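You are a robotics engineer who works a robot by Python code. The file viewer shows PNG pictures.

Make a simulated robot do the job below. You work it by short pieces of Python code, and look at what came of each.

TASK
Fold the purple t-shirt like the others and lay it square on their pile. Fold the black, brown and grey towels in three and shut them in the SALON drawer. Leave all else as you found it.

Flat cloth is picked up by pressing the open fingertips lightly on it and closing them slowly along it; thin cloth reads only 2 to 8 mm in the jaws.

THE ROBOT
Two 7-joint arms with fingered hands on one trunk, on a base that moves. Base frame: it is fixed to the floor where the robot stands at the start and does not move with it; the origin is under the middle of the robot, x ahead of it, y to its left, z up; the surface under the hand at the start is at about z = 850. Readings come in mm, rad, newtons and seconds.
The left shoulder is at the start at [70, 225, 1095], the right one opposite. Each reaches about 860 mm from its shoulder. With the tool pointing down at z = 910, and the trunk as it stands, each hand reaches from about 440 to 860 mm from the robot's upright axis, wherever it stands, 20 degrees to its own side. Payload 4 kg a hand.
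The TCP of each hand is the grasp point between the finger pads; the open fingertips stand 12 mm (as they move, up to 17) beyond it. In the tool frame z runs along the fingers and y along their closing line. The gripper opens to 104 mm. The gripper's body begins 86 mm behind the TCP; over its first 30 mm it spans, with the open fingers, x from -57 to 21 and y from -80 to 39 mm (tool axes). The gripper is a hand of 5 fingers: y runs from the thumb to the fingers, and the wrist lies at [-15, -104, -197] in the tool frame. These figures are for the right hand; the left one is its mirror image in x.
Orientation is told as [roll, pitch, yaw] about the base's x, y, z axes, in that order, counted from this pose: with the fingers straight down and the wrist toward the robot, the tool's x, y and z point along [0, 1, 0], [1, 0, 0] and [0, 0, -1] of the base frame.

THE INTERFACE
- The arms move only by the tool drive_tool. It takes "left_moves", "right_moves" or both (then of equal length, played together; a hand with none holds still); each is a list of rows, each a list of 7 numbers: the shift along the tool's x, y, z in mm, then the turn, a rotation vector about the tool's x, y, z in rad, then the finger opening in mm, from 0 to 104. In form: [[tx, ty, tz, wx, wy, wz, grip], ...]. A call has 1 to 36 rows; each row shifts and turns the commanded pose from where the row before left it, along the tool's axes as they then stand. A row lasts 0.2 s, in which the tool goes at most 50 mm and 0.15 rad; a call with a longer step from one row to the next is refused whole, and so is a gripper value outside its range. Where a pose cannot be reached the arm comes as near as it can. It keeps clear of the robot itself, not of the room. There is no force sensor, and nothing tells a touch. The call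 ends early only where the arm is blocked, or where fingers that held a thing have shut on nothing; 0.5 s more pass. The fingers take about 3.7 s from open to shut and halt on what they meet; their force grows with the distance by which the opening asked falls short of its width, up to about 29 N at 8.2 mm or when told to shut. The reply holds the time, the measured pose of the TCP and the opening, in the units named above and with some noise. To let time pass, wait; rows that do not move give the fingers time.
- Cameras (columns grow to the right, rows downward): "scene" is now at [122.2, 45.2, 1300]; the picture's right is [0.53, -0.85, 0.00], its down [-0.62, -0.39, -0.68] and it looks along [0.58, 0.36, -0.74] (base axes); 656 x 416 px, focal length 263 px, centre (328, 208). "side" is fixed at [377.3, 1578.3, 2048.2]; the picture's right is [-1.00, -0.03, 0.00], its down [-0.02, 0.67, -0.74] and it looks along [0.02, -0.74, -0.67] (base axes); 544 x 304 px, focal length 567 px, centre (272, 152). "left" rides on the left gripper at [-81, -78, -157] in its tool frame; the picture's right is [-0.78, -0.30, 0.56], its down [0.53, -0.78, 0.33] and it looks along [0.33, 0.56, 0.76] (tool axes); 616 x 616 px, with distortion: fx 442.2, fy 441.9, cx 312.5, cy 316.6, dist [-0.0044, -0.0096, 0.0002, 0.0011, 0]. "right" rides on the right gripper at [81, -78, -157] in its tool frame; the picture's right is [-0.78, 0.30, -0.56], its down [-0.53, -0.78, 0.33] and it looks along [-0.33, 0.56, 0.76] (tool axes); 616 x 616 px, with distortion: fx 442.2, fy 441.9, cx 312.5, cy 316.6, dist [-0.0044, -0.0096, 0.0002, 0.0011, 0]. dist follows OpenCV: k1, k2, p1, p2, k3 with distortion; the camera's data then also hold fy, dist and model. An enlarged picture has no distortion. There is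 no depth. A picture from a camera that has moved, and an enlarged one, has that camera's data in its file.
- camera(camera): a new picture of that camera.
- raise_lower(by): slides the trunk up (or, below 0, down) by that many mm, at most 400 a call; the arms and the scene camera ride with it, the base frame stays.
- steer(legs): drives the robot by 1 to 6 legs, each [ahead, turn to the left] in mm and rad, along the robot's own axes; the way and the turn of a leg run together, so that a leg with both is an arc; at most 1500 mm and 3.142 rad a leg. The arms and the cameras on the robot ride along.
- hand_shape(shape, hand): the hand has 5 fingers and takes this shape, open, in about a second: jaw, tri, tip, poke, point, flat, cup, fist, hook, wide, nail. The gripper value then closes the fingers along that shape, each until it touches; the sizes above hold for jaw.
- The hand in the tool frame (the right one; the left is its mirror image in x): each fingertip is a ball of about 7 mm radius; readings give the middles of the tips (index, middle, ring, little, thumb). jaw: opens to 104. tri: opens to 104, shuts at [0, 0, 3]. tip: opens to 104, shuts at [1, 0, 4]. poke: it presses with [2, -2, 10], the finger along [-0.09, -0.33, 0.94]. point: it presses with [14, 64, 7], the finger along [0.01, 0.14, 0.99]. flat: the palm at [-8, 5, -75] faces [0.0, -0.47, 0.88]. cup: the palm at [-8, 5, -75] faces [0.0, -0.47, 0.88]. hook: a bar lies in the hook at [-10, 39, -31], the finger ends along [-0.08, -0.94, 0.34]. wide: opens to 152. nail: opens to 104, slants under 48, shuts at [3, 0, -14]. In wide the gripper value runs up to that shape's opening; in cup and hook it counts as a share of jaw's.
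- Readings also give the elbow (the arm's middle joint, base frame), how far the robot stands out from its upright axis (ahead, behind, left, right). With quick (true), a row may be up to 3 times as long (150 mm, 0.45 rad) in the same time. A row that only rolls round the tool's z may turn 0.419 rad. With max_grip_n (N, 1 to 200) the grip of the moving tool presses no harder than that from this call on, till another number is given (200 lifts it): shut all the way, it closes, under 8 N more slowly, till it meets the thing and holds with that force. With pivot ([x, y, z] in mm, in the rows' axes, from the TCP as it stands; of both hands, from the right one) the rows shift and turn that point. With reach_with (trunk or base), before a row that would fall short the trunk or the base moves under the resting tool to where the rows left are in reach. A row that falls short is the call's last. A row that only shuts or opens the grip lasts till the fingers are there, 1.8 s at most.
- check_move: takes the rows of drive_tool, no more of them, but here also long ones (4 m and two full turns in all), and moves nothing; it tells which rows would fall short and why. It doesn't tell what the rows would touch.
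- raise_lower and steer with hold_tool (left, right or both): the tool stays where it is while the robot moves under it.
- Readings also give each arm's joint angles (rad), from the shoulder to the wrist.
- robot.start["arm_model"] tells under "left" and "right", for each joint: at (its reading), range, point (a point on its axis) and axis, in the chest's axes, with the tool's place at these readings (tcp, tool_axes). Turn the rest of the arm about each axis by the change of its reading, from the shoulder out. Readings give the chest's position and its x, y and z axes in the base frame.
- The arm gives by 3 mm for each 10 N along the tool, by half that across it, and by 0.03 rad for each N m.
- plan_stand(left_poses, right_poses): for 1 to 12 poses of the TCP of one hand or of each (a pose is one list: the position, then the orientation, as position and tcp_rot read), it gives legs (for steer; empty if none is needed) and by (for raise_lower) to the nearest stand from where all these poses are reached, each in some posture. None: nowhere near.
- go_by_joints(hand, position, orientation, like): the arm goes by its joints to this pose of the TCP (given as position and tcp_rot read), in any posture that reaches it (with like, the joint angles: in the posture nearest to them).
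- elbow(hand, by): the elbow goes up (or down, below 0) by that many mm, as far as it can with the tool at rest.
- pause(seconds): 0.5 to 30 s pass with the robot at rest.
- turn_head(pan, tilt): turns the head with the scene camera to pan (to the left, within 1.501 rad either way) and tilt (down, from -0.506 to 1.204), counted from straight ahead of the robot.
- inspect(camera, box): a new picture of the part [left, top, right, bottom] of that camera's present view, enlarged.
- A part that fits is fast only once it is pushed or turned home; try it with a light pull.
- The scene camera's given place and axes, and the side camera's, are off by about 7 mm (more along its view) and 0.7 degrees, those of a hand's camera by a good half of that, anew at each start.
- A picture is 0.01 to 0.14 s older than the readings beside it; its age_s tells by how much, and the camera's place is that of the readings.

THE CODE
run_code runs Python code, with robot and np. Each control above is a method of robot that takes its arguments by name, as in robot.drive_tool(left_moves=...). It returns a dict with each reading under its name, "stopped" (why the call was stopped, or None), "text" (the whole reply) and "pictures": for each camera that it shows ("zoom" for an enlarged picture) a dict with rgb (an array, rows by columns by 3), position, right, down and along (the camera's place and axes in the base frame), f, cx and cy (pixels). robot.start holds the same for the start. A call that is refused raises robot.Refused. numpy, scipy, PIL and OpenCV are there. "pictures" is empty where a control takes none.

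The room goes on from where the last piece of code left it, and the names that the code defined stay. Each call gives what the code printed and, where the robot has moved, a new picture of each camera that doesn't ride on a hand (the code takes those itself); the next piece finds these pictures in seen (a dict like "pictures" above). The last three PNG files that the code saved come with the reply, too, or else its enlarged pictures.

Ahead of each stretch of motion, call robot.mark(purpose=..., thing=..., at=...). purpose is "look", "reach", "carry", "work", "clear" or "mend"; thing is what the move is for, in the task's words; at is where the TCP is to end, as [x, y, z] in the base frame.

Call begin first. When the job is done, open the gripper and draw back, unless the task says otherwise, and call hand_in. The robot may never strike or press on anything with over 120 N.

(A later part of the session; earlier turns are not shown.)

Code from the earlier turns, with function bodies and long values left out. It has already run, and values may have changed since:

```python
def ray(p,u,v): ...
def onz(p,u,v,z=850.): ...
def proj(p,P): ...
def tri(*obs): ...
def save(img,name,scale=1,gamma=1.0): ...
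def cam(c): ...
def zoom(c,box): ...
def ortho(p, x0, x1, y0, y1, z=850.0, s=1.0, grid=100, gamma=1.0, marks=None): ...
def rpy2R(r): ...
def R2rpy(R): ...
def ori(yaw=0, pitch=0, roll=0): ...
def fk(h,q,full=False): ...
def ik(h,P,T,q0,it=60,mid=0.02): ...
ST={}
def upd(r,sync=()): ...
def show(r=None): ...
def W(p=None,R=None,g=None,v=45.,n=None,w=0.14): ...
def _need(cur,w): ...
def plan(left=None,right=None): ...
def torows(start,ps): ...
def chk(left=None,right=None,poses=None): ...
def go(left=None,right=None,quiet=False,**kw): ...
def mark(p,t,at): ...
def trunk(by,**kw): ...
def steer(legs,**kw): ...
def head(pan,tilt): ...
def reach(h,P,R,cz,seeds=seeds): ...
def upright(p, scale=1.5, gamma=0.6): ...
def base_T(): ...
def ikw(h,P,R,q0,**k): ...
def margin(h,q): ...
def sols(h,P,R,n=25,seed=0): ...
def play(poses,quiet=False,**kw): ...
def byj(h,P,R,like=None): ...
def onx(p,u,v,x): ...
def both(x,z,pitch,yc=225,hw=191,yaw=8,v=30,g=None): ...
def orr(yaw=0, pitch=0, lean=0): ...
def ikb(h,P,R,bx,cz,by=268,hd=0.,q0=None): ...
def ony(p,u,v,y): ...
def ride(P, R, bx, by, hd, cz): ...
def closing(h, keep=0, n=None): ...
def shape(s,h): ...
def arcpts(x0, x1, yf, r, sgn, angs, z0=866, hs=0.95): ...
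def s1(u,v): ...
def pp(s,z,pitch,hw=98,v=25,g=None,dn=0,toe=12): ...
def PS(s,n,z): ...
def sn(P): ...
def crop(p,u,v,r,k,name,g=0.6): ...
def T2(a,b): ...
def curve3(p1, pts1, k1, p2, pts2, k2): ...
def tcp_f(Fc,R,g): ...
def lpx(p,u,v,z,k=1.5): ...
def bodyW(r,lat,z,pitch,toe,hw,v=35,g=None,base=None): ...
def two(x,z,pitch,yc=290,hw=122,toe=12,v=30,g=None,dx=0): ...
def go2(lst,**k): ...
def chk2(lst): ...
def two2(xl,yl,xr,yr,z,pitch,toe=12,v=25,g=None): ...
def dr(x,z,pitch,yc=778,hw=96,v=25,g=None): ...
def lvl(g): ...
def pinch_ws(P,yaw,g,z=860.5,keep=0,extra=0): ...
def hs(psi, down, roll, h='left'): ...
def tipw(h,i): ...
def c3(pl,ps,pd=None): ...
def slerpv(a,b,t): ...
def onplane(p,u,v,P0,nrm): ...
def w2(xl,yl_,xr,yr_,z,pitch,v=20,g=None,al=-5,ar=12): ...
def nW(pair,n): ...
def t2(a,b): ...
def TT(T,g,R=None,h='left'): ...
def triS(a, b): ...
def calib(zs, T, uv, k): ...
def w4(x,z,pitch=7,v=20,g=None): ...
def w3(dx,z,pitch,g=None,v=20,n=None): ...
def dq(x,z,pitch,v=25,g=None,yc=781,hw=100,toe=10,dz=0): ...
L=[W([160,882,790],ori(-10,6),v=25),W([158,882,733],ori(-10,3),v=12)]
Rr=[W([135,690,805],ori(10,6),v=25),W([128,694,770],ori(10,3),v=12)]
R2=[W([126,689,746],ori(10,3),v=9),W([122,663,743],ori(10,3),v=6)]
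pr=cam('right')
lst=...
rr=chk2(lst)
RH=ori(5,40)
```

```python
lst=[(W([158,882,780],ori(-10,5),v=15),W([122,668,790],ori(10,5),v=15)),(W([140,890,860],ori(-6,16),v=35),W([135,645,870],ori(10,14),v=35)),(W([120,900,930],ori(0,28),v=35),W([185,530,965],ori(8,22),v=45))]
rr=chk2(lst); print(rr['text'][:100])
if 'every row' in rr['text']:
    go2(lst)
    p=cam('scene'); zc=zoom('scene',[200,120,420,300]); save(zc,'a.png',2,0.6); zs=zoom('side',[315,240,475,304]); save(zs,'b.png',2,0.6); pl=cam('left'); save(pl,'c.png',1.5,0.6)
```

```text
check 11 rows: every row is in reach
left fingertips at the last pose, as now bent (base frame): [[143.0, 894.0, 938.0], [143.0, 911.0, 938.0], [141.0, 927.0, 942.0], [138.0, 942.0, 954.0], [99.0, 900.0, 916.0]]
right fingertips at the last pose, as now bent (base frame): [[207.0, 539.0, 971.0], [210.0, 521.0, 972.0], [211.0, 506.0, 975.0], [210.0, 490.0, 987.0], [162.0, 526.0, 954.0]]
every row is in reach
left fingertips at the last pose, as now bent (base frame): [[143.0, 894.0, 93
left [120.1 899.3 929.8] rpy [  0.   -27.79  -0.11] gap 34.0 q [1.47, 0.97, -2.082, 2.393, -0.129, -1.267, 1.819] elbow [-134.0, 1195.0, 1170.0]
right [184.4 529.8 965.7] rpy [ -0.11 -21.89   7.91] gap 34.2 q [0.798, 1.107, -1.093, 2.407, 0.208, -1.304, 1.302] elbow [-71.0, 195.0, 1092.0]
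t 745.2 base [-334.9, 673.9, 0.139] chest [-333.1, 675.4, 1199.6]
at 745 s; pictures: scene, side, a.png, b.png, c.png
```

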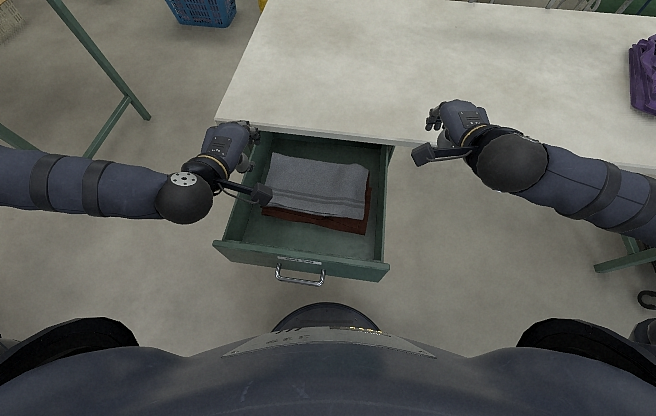

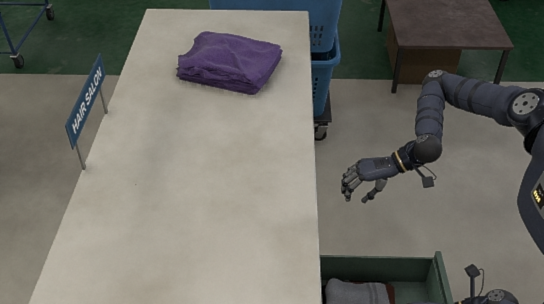

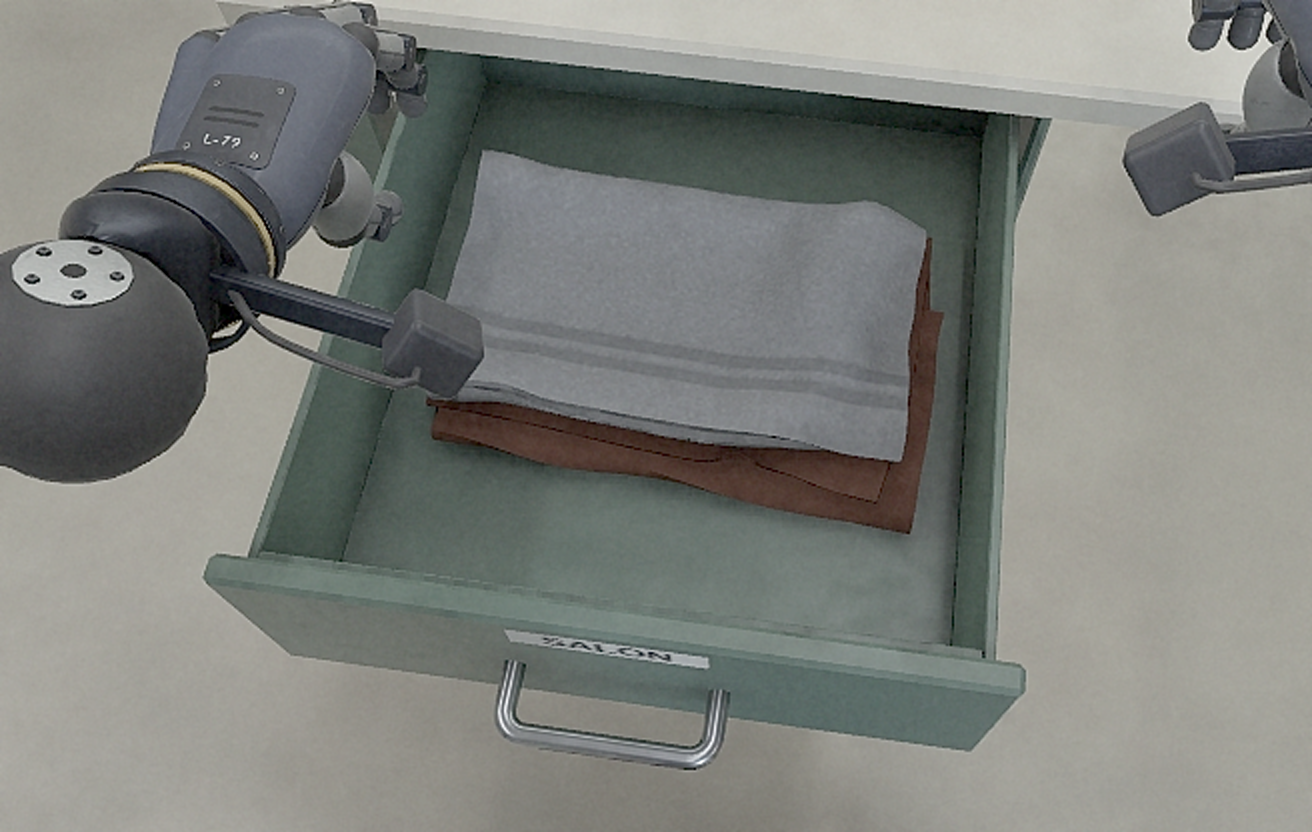

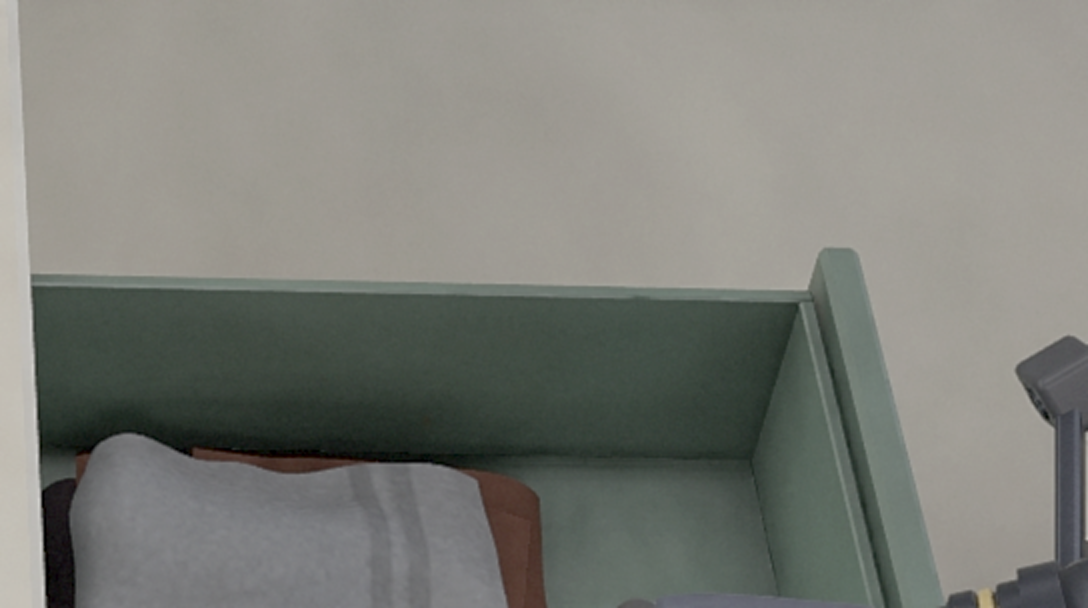

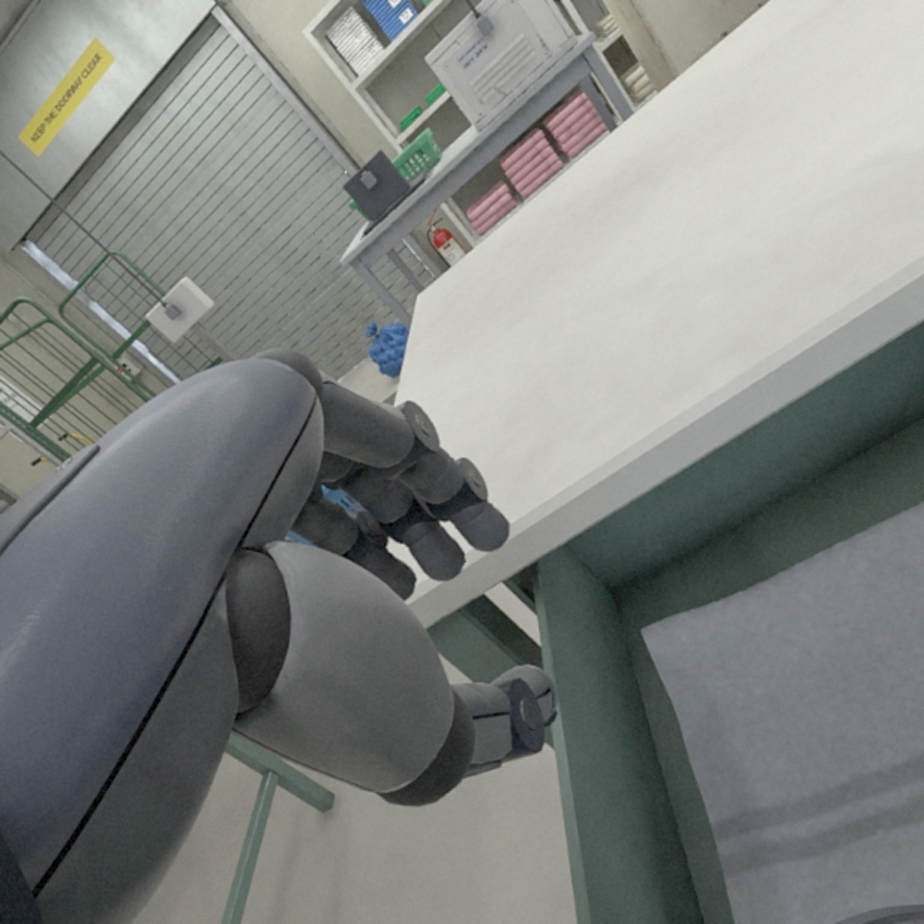

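```python
for q in [(512,735),(607,747),(700,757),(515,665),(720,693)]: print(q,onz(zc,q[0]/2,q[1]/2,738).round())
for q in [(207,575),(1024,690)]: print(q,onz(zc,q[0]/2,q[1]/2,810).round())
mark('reach','SALON drawer',[-20,880,930])
r=steer([[-145,0]]); print(r['stopped'])
zc2=zoom('scene',[220,110,420,270]); save(zc2,'a.png',2,0.6)
Lw=[W([-70,850,885],ori(3,22),v=35),W([-122,790,835],ori(5,28),v=30),W([-122,768,775],RH,v=22)]
Lw2=[W([-90,765,737],RH,v=10),W([243,765,737],RH,v=30)]
print(chk(Lw+Lw2,None)['text'][:500])
```

```text
(512, 735) [-99. 828. 738.]
(607, 747) [-99. 777. 738.]
(700, 757) [-97. 728. 738.]
(515, 665) [-63. 834. 738.]
(720, 693) [-63. 723. 738.]
(207, 575) [-57. 979. 810.]
(1024, 690) [-59. 577. 810.]
left [-25.1 879.2 931.4] rpy [  0.11 -28.07  -0.11] gap 34.0 q [1.47, 0.97, -2.082, 2.396, -0.131, -1.269, 1.819] elbow [-278.0, 1175.0, 1170.0]
right [ 39.5 509.7 966.6] rpy [  0.   -22.     7.91] gap 34.2 q [0.798, 1.107, -1.093, 2.407, 0.208, -1.304, 1.302] elbow [-215.0, 175.0, 1092.0]
t 746.9 base [-475.7, 654.5, 0.138] chest [-478.4, 655.2, 1199.6]
None
check 27 rows: every row is in reach
left fingertips at the last pose, as now bent (base frame): [[266.0, 761.0, 749.0], [264.0, 778.0, 749.0], [260.0, 794.0, 752.0], [254.0, 808.0, 763.0], [227.0, 763.0, 718.0]]
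every row is in reach
left fingertips at the last pose, as now bent (base frame): [[266.0, 761.0, 749.0], [264.0, 778.0, 749.0], [260.0, 794.0, 752.0], [254.0, 808.0, 763.0], [227.0, 763.0, 718.0]]
at 747 s; pictures: scene, side, a.png
```

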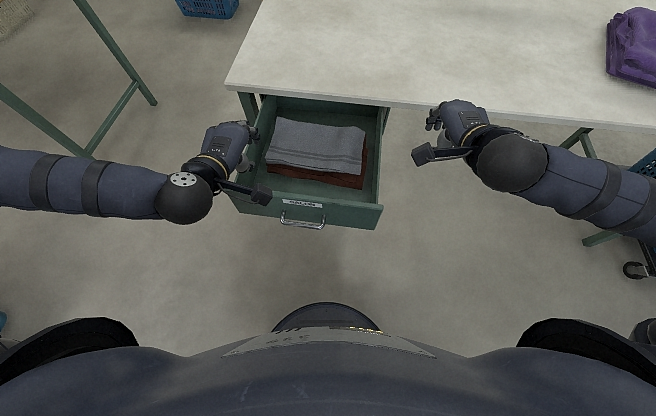

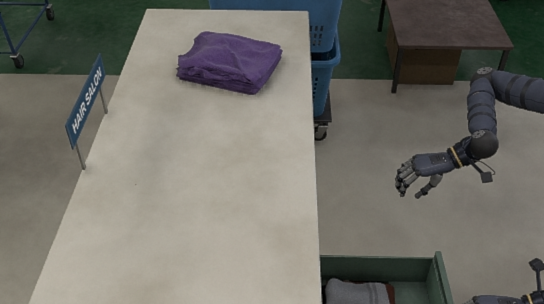

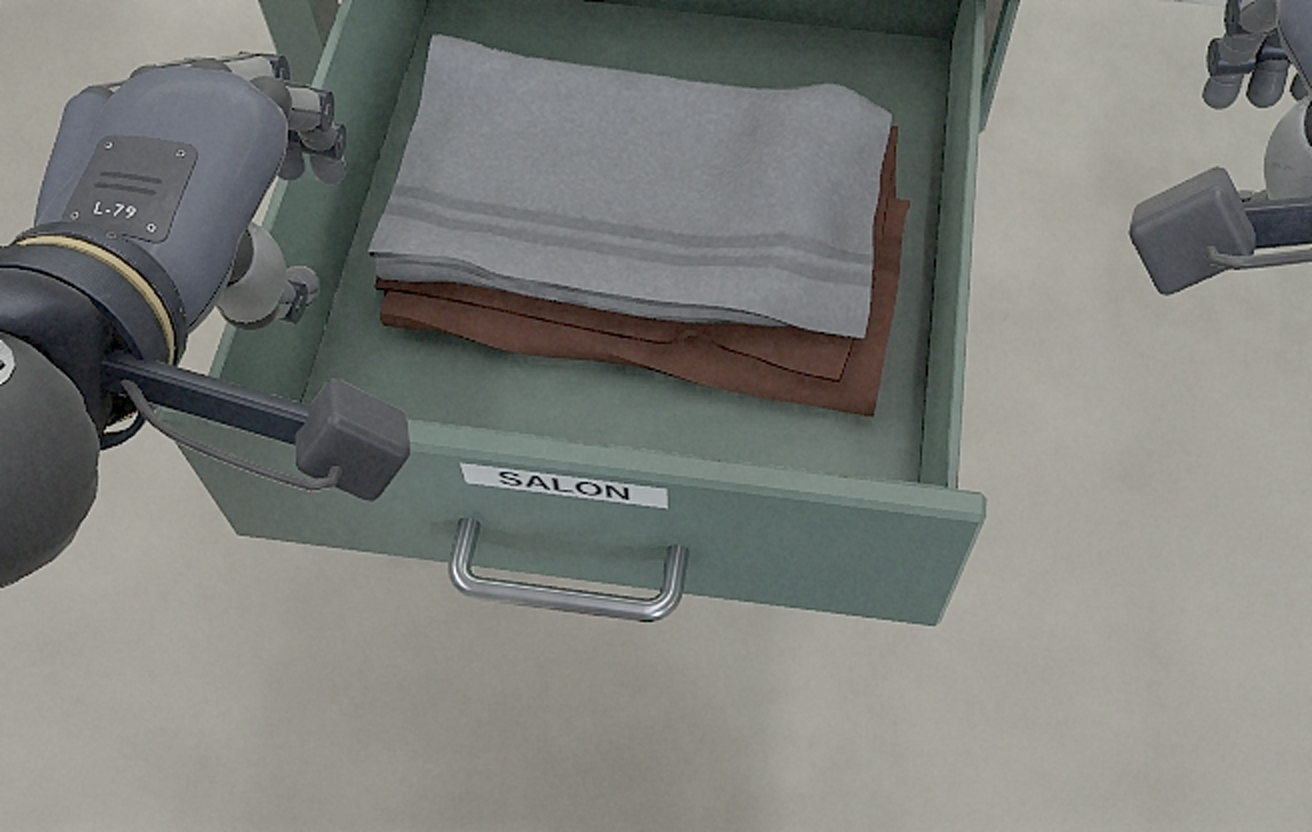

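```python
print(tri((zc,512/2,735/2),(zc2,465/2,583/2)),tri((zc,700/2,757/2),(zc2,660/2,608/2)))
Lw=[W([-72,850,888],ori(3,22),v=35),W([-125,790,838],ori(5,28),v=30),W([-124,766,772],RH,v=22)]
mark('reach','SALON drawer',[-124,766,772])
go(Lw,None)
pl=cam('left'); save(pl,'a.png',1.5,0.6); zc3=zoom('scene',[240,170,380,270]); save(zc3,'b.png',1.5,0.6)
```

```text
(array([-102.92,  824.  ,  757.41]), [0.4, 0.4]) (array([-98.53, 727.36, 746.4 ]), [0.6, 0.6])
left [-123.3  765.6  772.3] rpy [ -0.4  -39.82   5.27] gap 34.0 q [0.6, 0.522, -1.967, 1.995, -0.909, -1.716, 1.874] elbow [-300.0, 1057.0, 952.0]
right [ 40.9 509.8 965.8] rpy [  0.   -21.89   7.91] gap 34.2 q [0.796, 1.107, -1.093, 2.407, 0.204, -1.302, 1.304] elbow [-215.0, 175.0, 1093.0]
t 749.7 base [-475.5, 654.5, 0.138] chest [-476.6, 655.3, 1200.3]
at 750 s; pictures: scene, side, a.png, b.png
```

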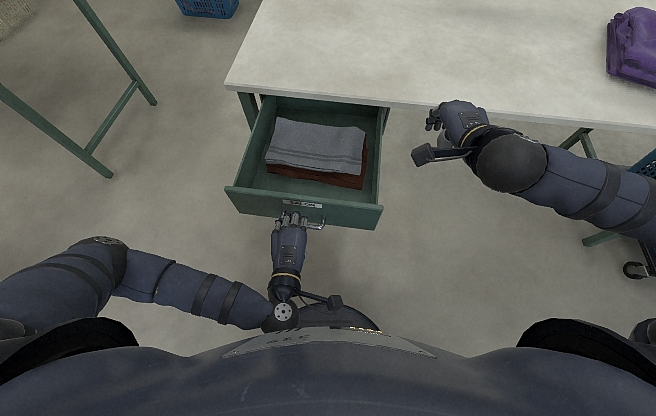

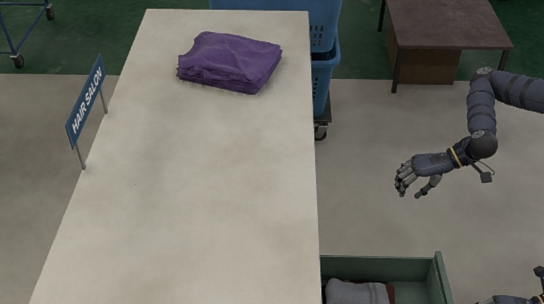

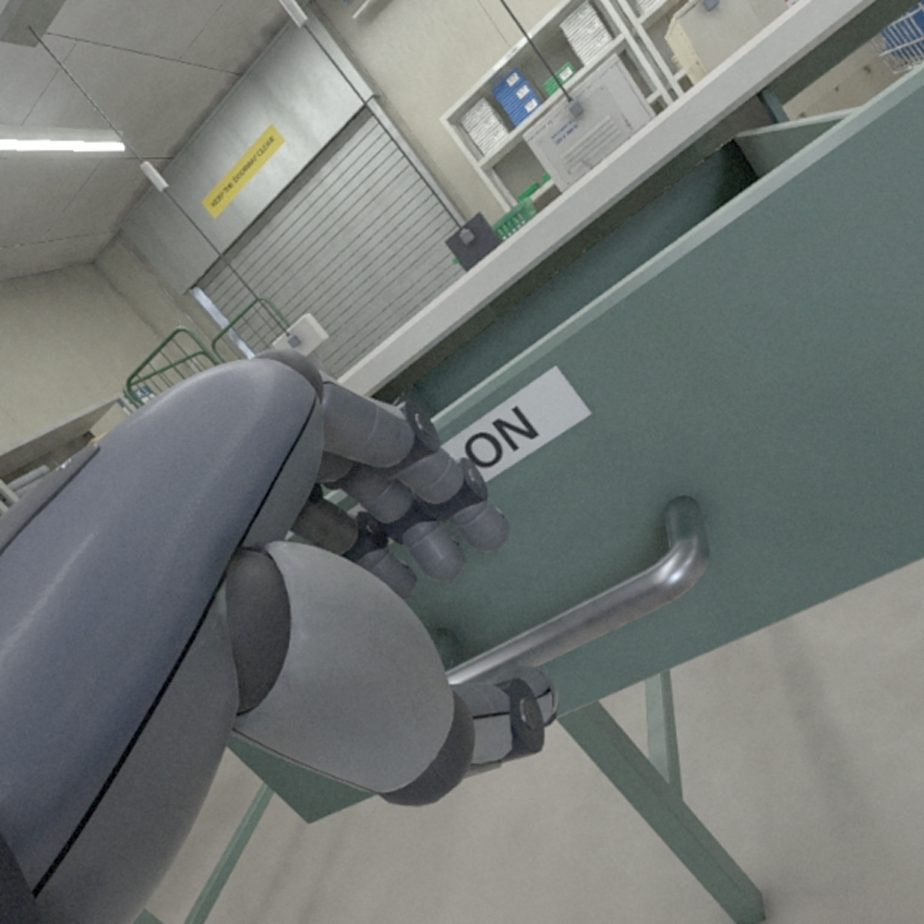

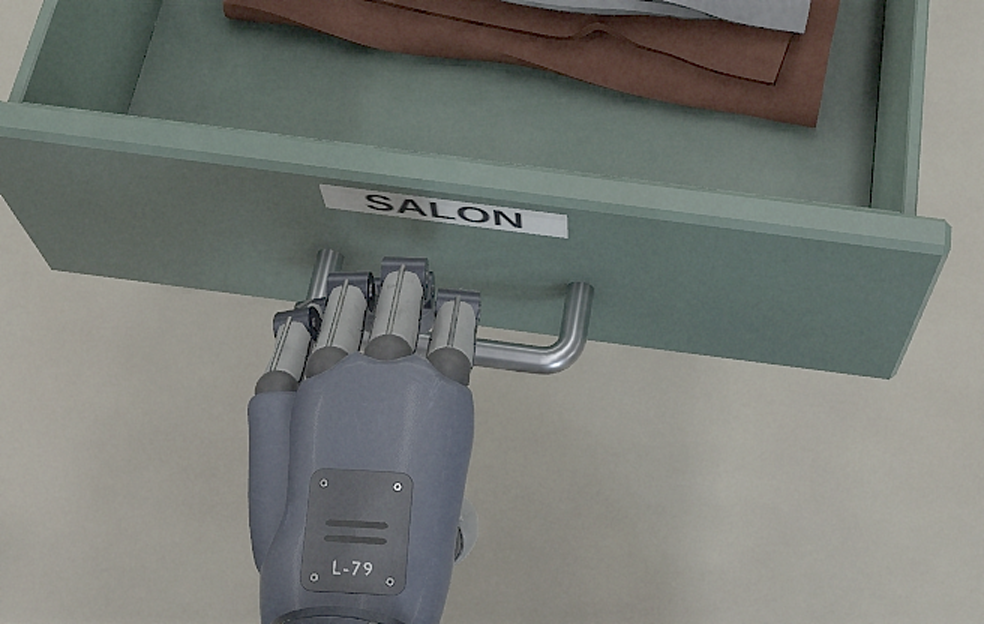

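```python
B=curve3(zc3,[(490,354),(520,357),(548,358)],1.5,pl,[(455-9,680-6),(520-9,650-6),(600-9,612-6),(660-9,584-6),(690-9,560-6)],1.5)
print(tri((zc3,580/1.5,287/1.5),(pl,(684-9)/1.5,(512-6)/1.5)), tri((zc3,568/1.5,238/1.5),(pl,(591-9)/1.5,(413-6)/1.5)))
for z in (736,740,744): print(z,np.round(lpx(pl,520,650,z)),np.round(lpx(pl,600,612,z)))
```

```text
(490, 354) [-97.2 756.9 737.8] 0.04
(520, 357) [-96.5 744.1 737.2] 0.05
(548, 358) [-94.9 732.3 736. ] 0.02
(array([-59.24, 720.74, 736.06]), [2.9, 2.9]) (array([-61.22, 725.43, 785.82]), [2.2, 2.2])
736 [-94. 785. 736.] [-94. 752. 736.]
740 [-100.  781.  740.] [-101.  749.  740.]
744 [-107.  777.  744.] [-108.  746.  744.]
at 750 s; pictures: none, as the robot has not moved
```

```python
Lw=[W([-94,761,736.5],RH,v=10),W(g=0,n=5),W(n=2)]
Lp=[W([-80,761,736.5],RH,v=7),W([-45,761,736.5],RH,v=17),W([185,761,736.5],RH,v=26),W([220,761,736.5],RH,v=12),W([232,761,736.5],RH,v=6)]
rr=chk(Lw+Lp,None); print(rr['text'][:200])
if 'every row' in rr['text']:
    mark('reach','SALON drawer',[-94,761,736.5])
    go(Lw,None,max_grip_n=20); print(ST['left_fingertips'])
    save(cam('left'),'a.png',1,0.6)
```

```text
check 31 rows: every row is in reach
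left fingertips at the last pose, as now bent (base frame): [[254.0, 757.0, 748.0], [253.0, 774.0, 748.0], [249.0, 791.0, 751.0], [242.0, 804.0, 762.0], [216.0, 760.0, 717.0]]
every row is in reach
left fingertips at the last pose, as now bent (base frame): [[254.0, 757.0, 748.0], [253.0, 774.0, 748.0], [249.0, 791.0, 751.0], [242.0, 804.0, 762.0], [216.0, 760.0, 717.0]]
left [-93.4 761.3 734.8] rpy [ -0.17 -39.59   4.98] gap 10.0 q [0.592, 0.475, -1.929, 1.822, -0.878, -1.611, 1.951] elbow [-296.0, 1043.0, 946.0]
right [ 41.5 510.  965.5] rpy [  0.   -21.89   7.91] gap 34.2 q [0.798, 1.107, -1.093, 2.407, 0.206, -1.302, 1.304] elbow [-215.0, 175.0, 1093.0]
t 754.1 base [-475.5, 654.5, 0.138] chest [-475.9, 655.5, 1200.2]
[[-5.8, 8.6, 3.6], [10.9, 11.6, 3.0], [27.7, 12.4, 0.0], [41.8, 11.3, -12.3], [-1.4, -8.4, 0.8]]
at 754 s; pictures: scene, side, a.png
```

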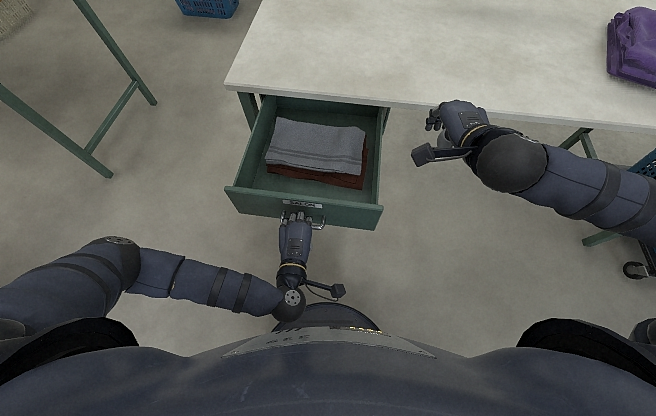

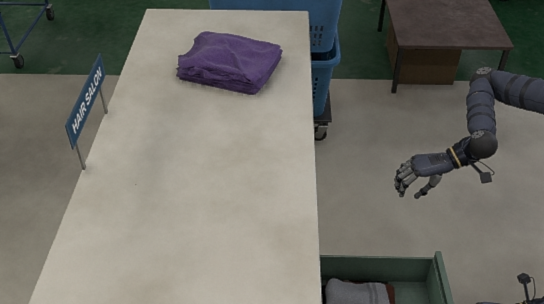

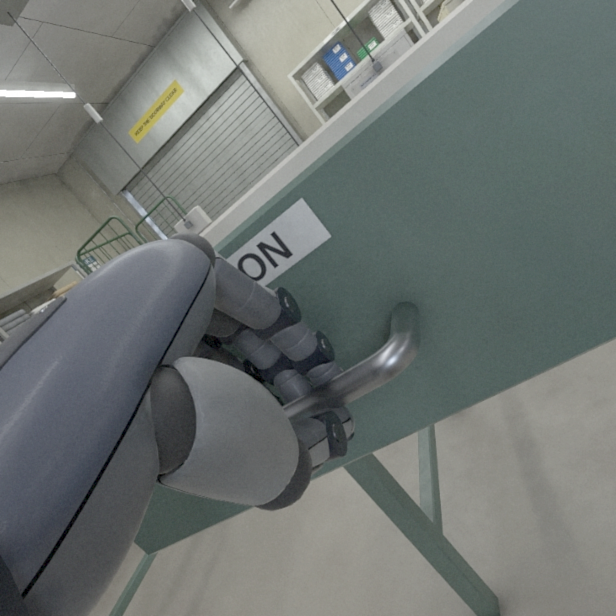

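```python
mark('work','SALON drawer',[243,761,736])
r=go(Lp,None); print(r['stopped'],ST['left_fingertips'])
pl=cam('left'); save(pl,'a.png',1.5,0.6); save(zoom('scene',[220,60,420,190]),'b.png',1.5,0.6); save(zoom('side',[290,235,410,304]),'c.png',1.6,0.6)
```

```text
left [233.  761.1 734.4] rpy [ -0.11 -39.59   4.98] gap 9.9 q [0.913, 0.028, -1.712, 0.723, -0.62, -0.806, 2.152] elbow [-180.0, 913.0, 995.0]
right [ 41.8 509.8 965.3] rpy [  0.   -21.89   7.91] gap 34.2 q [0.799, 1.107, -1.093, 2.407, 0.208, -1.304, 1.302] elbow [-215.0, 175.0, 1092.0]
t 758.3 base [-475.5, 654.5, 0.138] chest [-475.5, 655.3, 1199.5]
None [[-5.9, 8.0, 3.0], [10.9, 11.6, 3.0], [28.0, 12.5, 0.2], [41.8, 11.3, -12.3], [-1.4, -8.4, 0.8]]
at 758 s; pictures: scene, side, a.png, b.png, c.png
```

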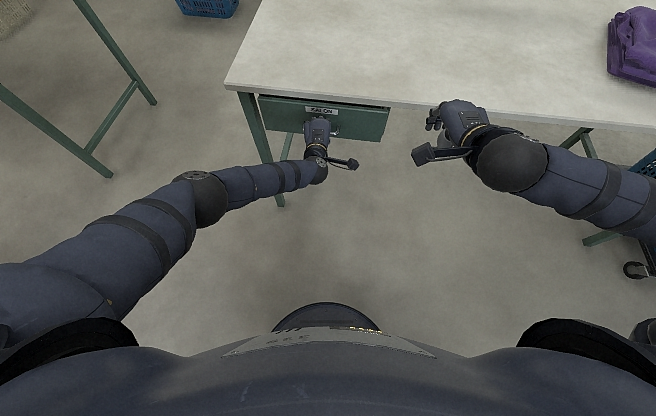

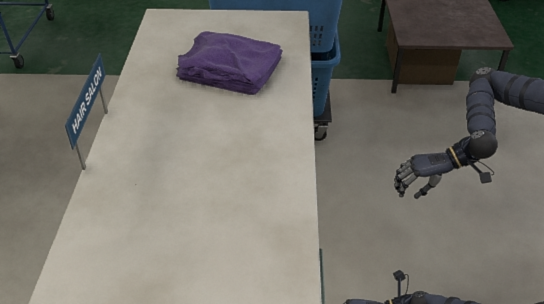

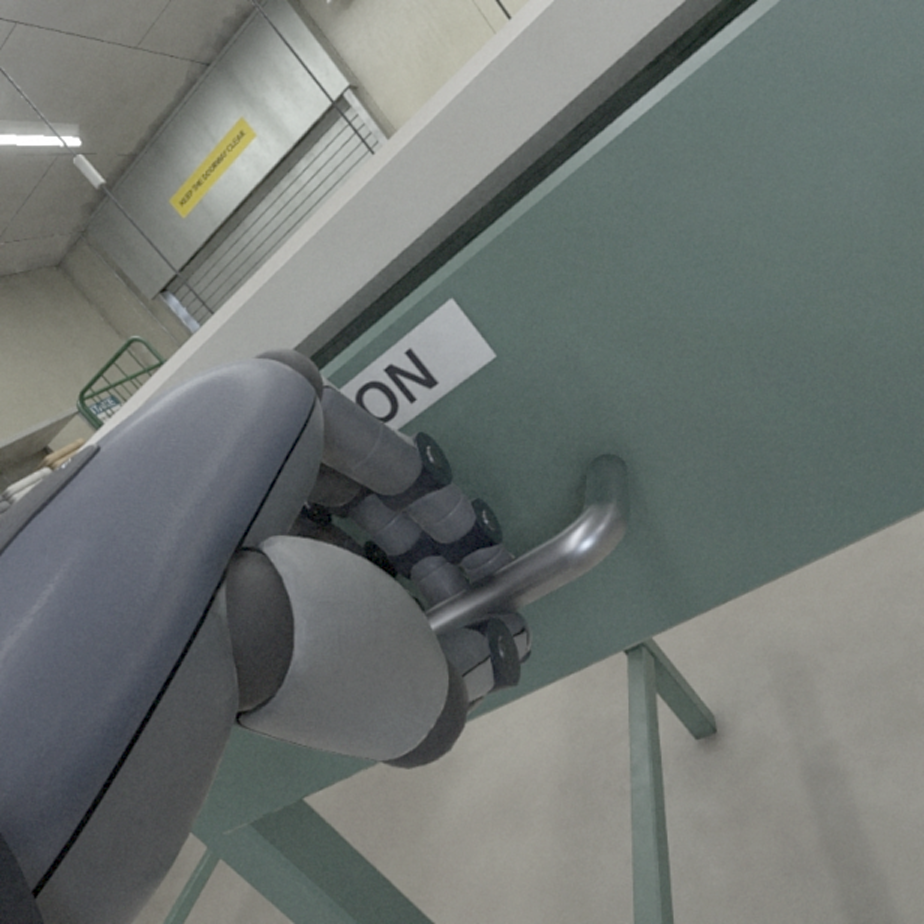

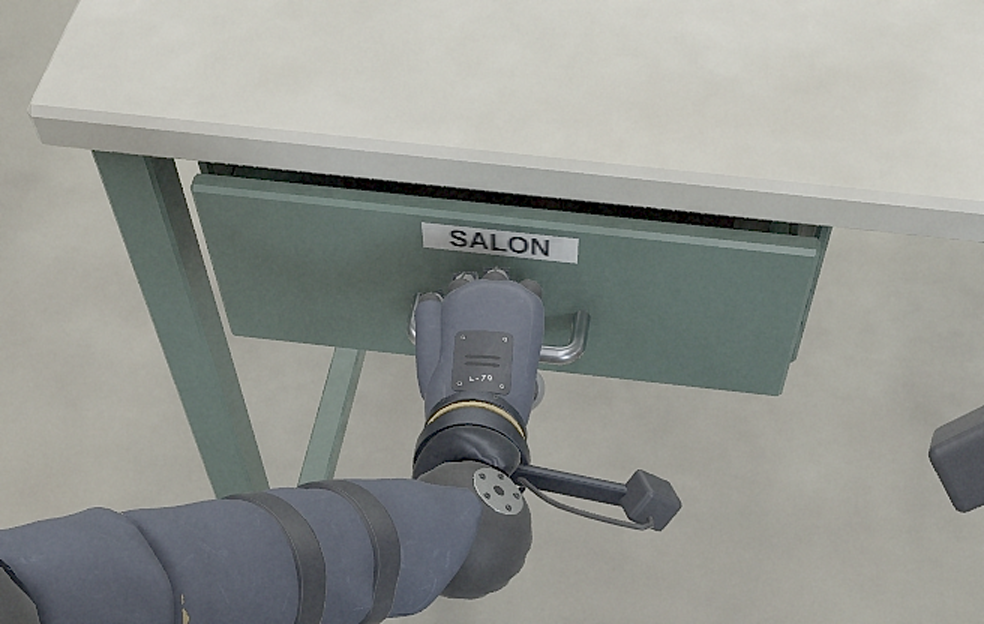

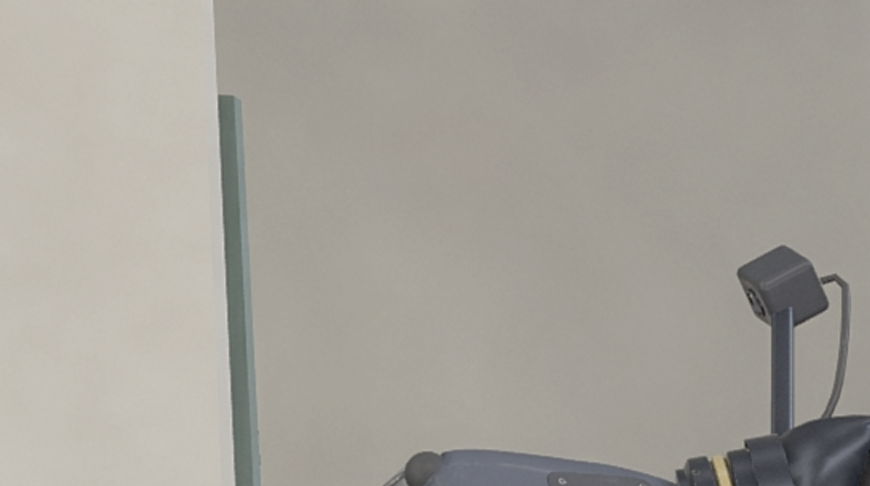

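```python
r=go([W([246,761,736.5],RH,v=4)],None); print(r['stopped'],ST['left_fingertips'])
save(cam('left'),'a.png',1.5,0.6); save(zoom('scene',[220,60,420,190]),'b.png',1.5,0.6); save(zoom('side',[290,235,410,304]),'c.png',1.6,0.6)
```

```text
left [244.8 761.  734.3] rpy [ -0.17 -39.59   5.1 ] gap 9.8 q [0.916, -0.024, -1.71, 0.607, -0.642, -0.749, 2.192] elbow [-178.0, 896.0, 996.9]
right [ 41.1 510.1 965.7] rpy [ -0.11 -21.89   7.91] gap 34.2 q [0.799, 1.107, -1.093, 2.407, 0.208, -1.304, 1.302] elbow [-215.0, 175.0, 1092.0]
t 759.5 base [-475.6, 654.5, 0.138] chest [-476.4, 655.5, 1199.5]
None [[-6.4, 7.1, 2.0], [10.6, 9.9, 2.8], [27.8, 12.6, -0.3], [41.8, 11.3, -12.3], [-0.1, -8.6, 0.7]]
at 760 s; pictures: scene, side, a.png, b.png, c.png
```

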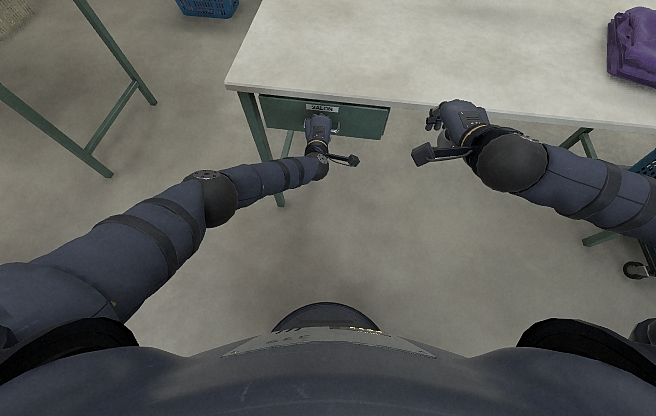

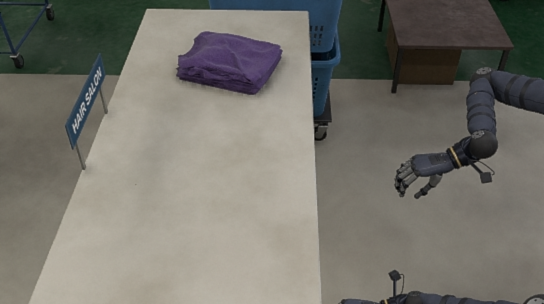

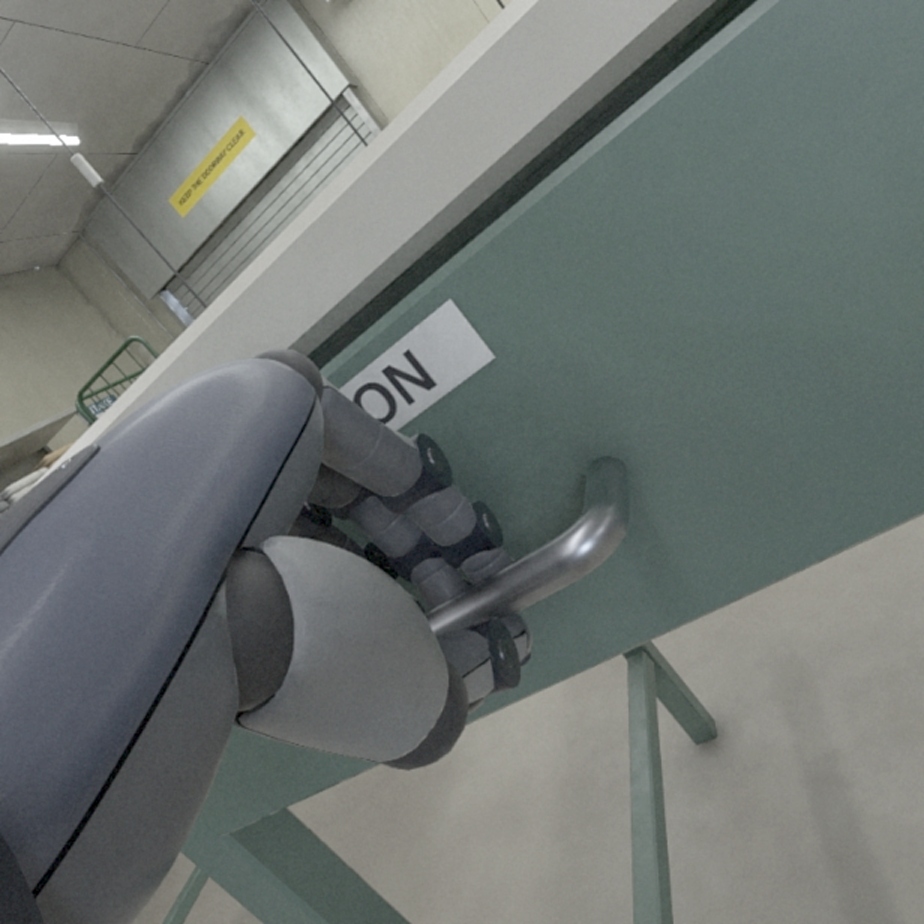

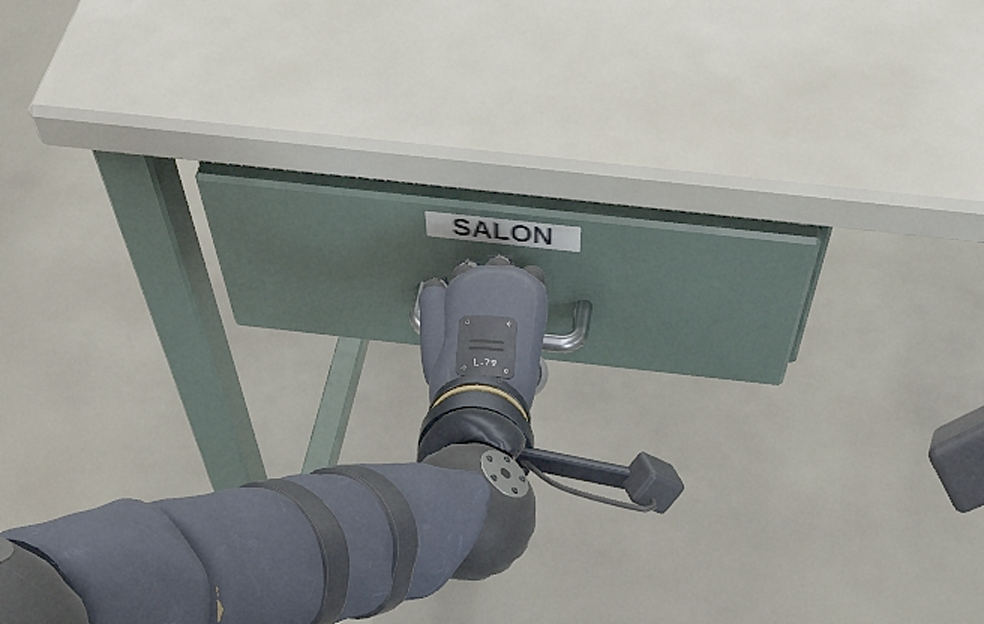

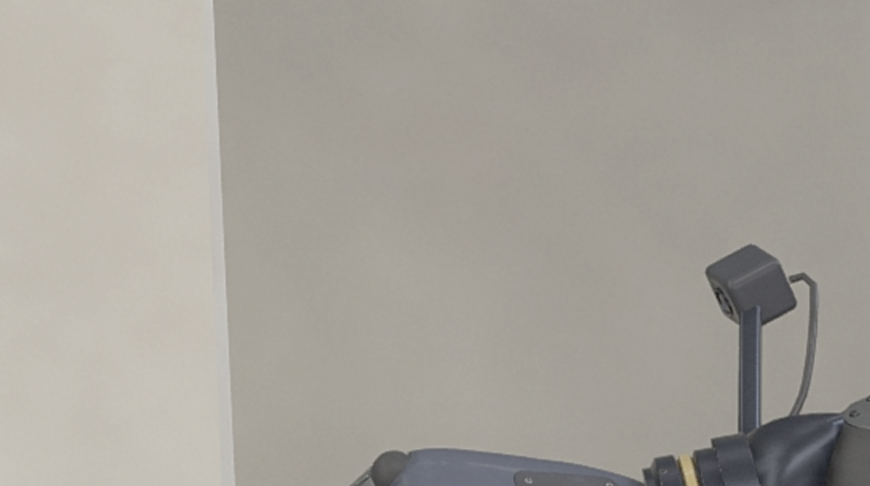

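```python
Lw=[W([244,761,736],RH,g=34,n=5),W([215,762,770],RH,v=12),W([130,800,850],ori(3,32),v=35),W([40,860,930],ori(0,26),v=40)]
rr=chk(Lw,None); print(rr['text'][:100])
if 'every row' in rr['text']:
    mark('clear','SALON drawer',[40,860,930])
    go(Lw[:2],None); pl=cam('left'); save(pl,'c.png',1.5,0.6)
    go(Lw[2:],None)
    zc=zoom('scene',[220,60,420,190]); save(zc,'b.png',1.5,0.6)
    s=cam('side'); s0=robot.start['pictures']['side']
    save(np.vstack([s0['rgb'],s['rgb']]),'a.png',2,0.8)
```

```text
check 17 rows: every row is in reach
left fingertips at the last pose, as now bent (base frame): [[48.0, 855.0, 930.0], [51.0, 872.0, 931.0], [52.0, 889.0, 934.0], [46.0, 903.0, 944.0], [33.0, 861.0, 924.0]]
every row is in reach
left fingertips at the last pose, as now bent (base frame): [[48.0, 855.0, 930
left [216.  761.9 768.9] rpy [ -0.23 -39.71   5.1 ] gap 31.9 q [0.953, 0.152, -1.7, 1.007, -0.522, -0.925, 2.012] elbow [-178.0, 954.0, 1007.0]
right [ 40.8 509.8 965.8] rpy [  0.   -21.89   7.91] gap 34.2 q [0.798, 1.107, -1.093, 2.407, 0.208, -1.304, 1.304] elbow [-215.0, 175.0, 1092.0]
t 763.1 base [-475.5, 654.5, 0.138] chest [-476.8, 655.4, 1199.7]
left [ 40.7 859.8 928.6] rpy [ -0.17 -25.78  -0.23] gap 31.9 q [1.213, 0.878, -1.667, 2.189, 0.042, -1.18, 1.559] elbow [-262.0, 1156.0, 1119.0]
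right [ 41.2 509.6 965.5] rpy [  0.   -21.89   7.91] gap 34.2 q [0.798, 1.107, -1.093, 2.407, 0.208, -1.304, 1.304] elbow [-215.0, 175.0, 1092.0]
t 765.3 base [-475.5, 654.5, 0.138] chest [-476.2, 655.2, 1199.8]
at 765 s; pictures: scene, side, c.png, b.png, a.png
```

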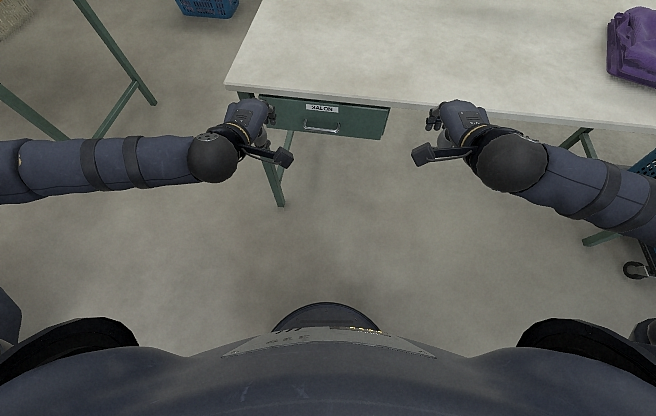

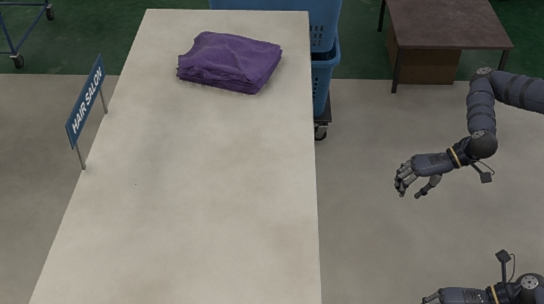

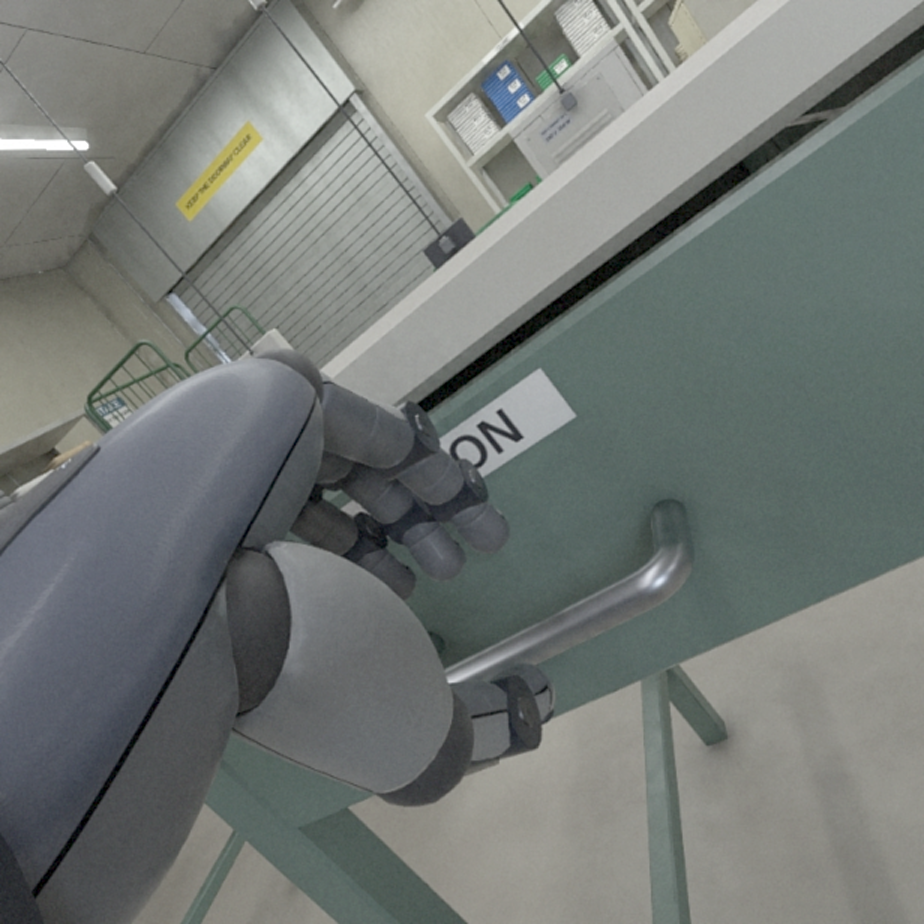

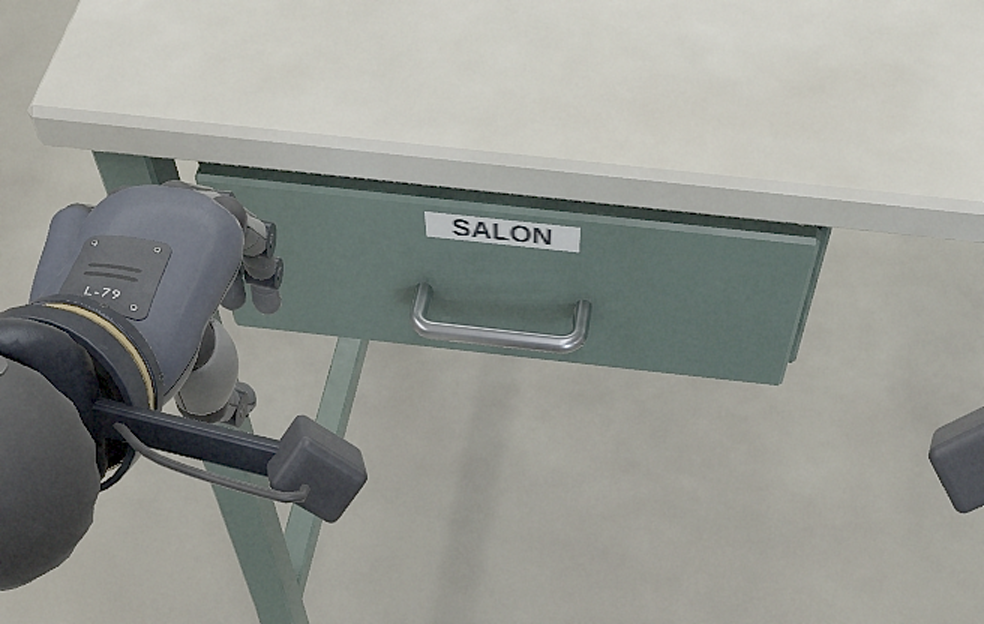

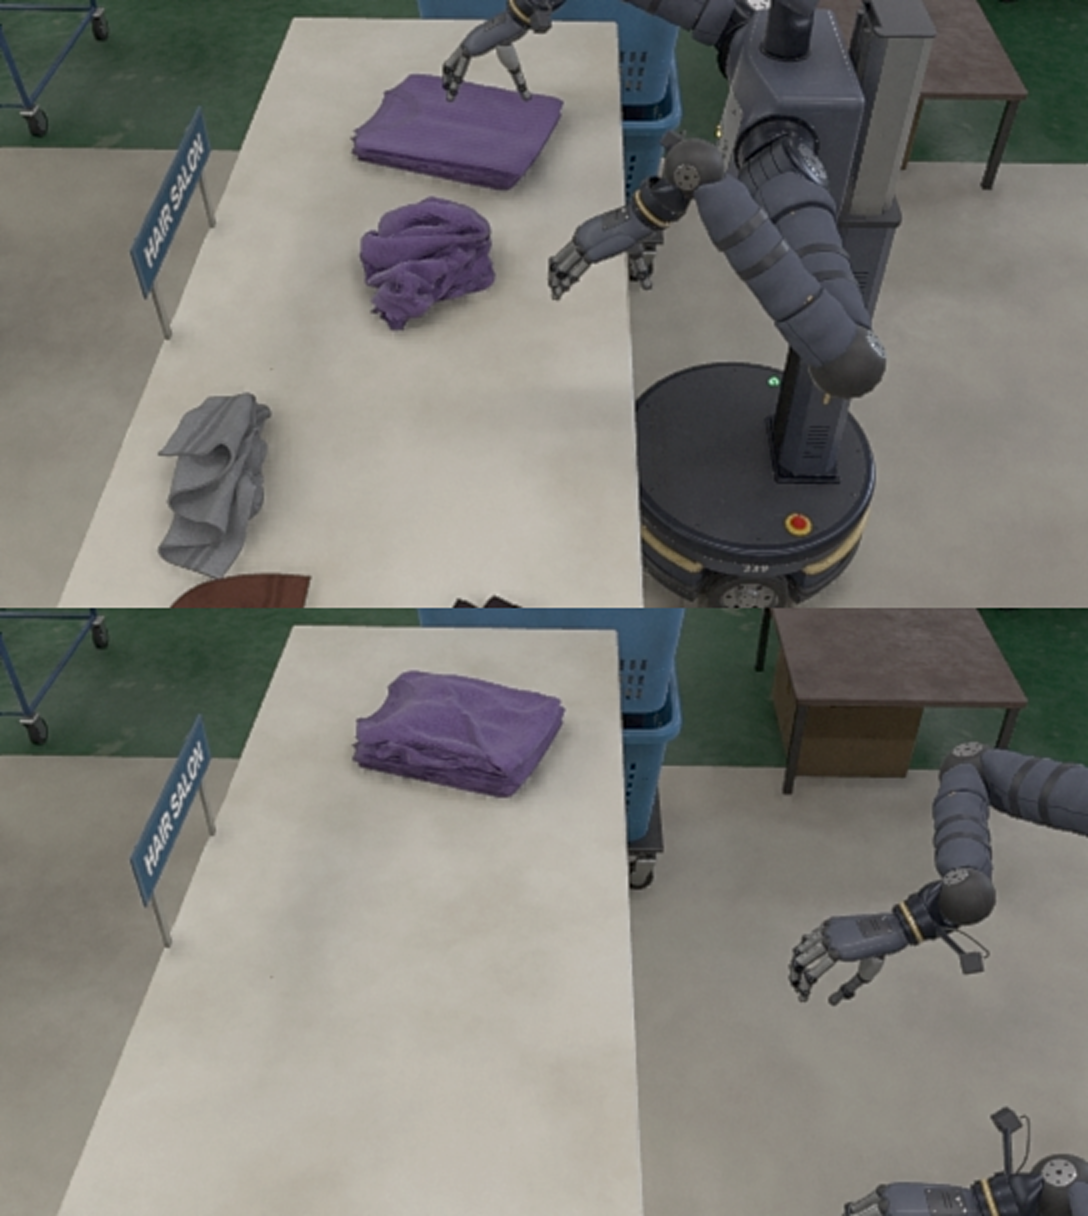

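```python
save(zoom('side',[165,20,295,105]),'a.png',2,0.7)
print('bar',np.round(lpx(pl,520,650,737)),np.round(lpx(pl,600,606,737)))
print(ST['left_finger_gap'],ST['right_finger_gap'])
```

```text
bar [238. 777. 737.] [241. 745. 737.]
31.9 34.2
at 765 s; pictures: a.png
```

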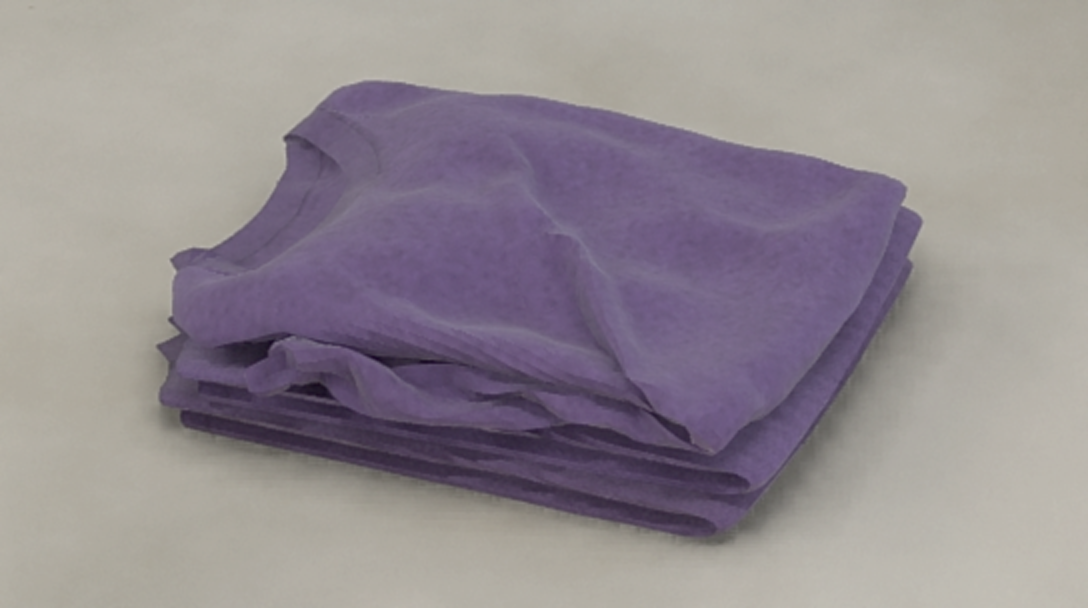

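Request:
hand_in()

```text
Handed in.
```

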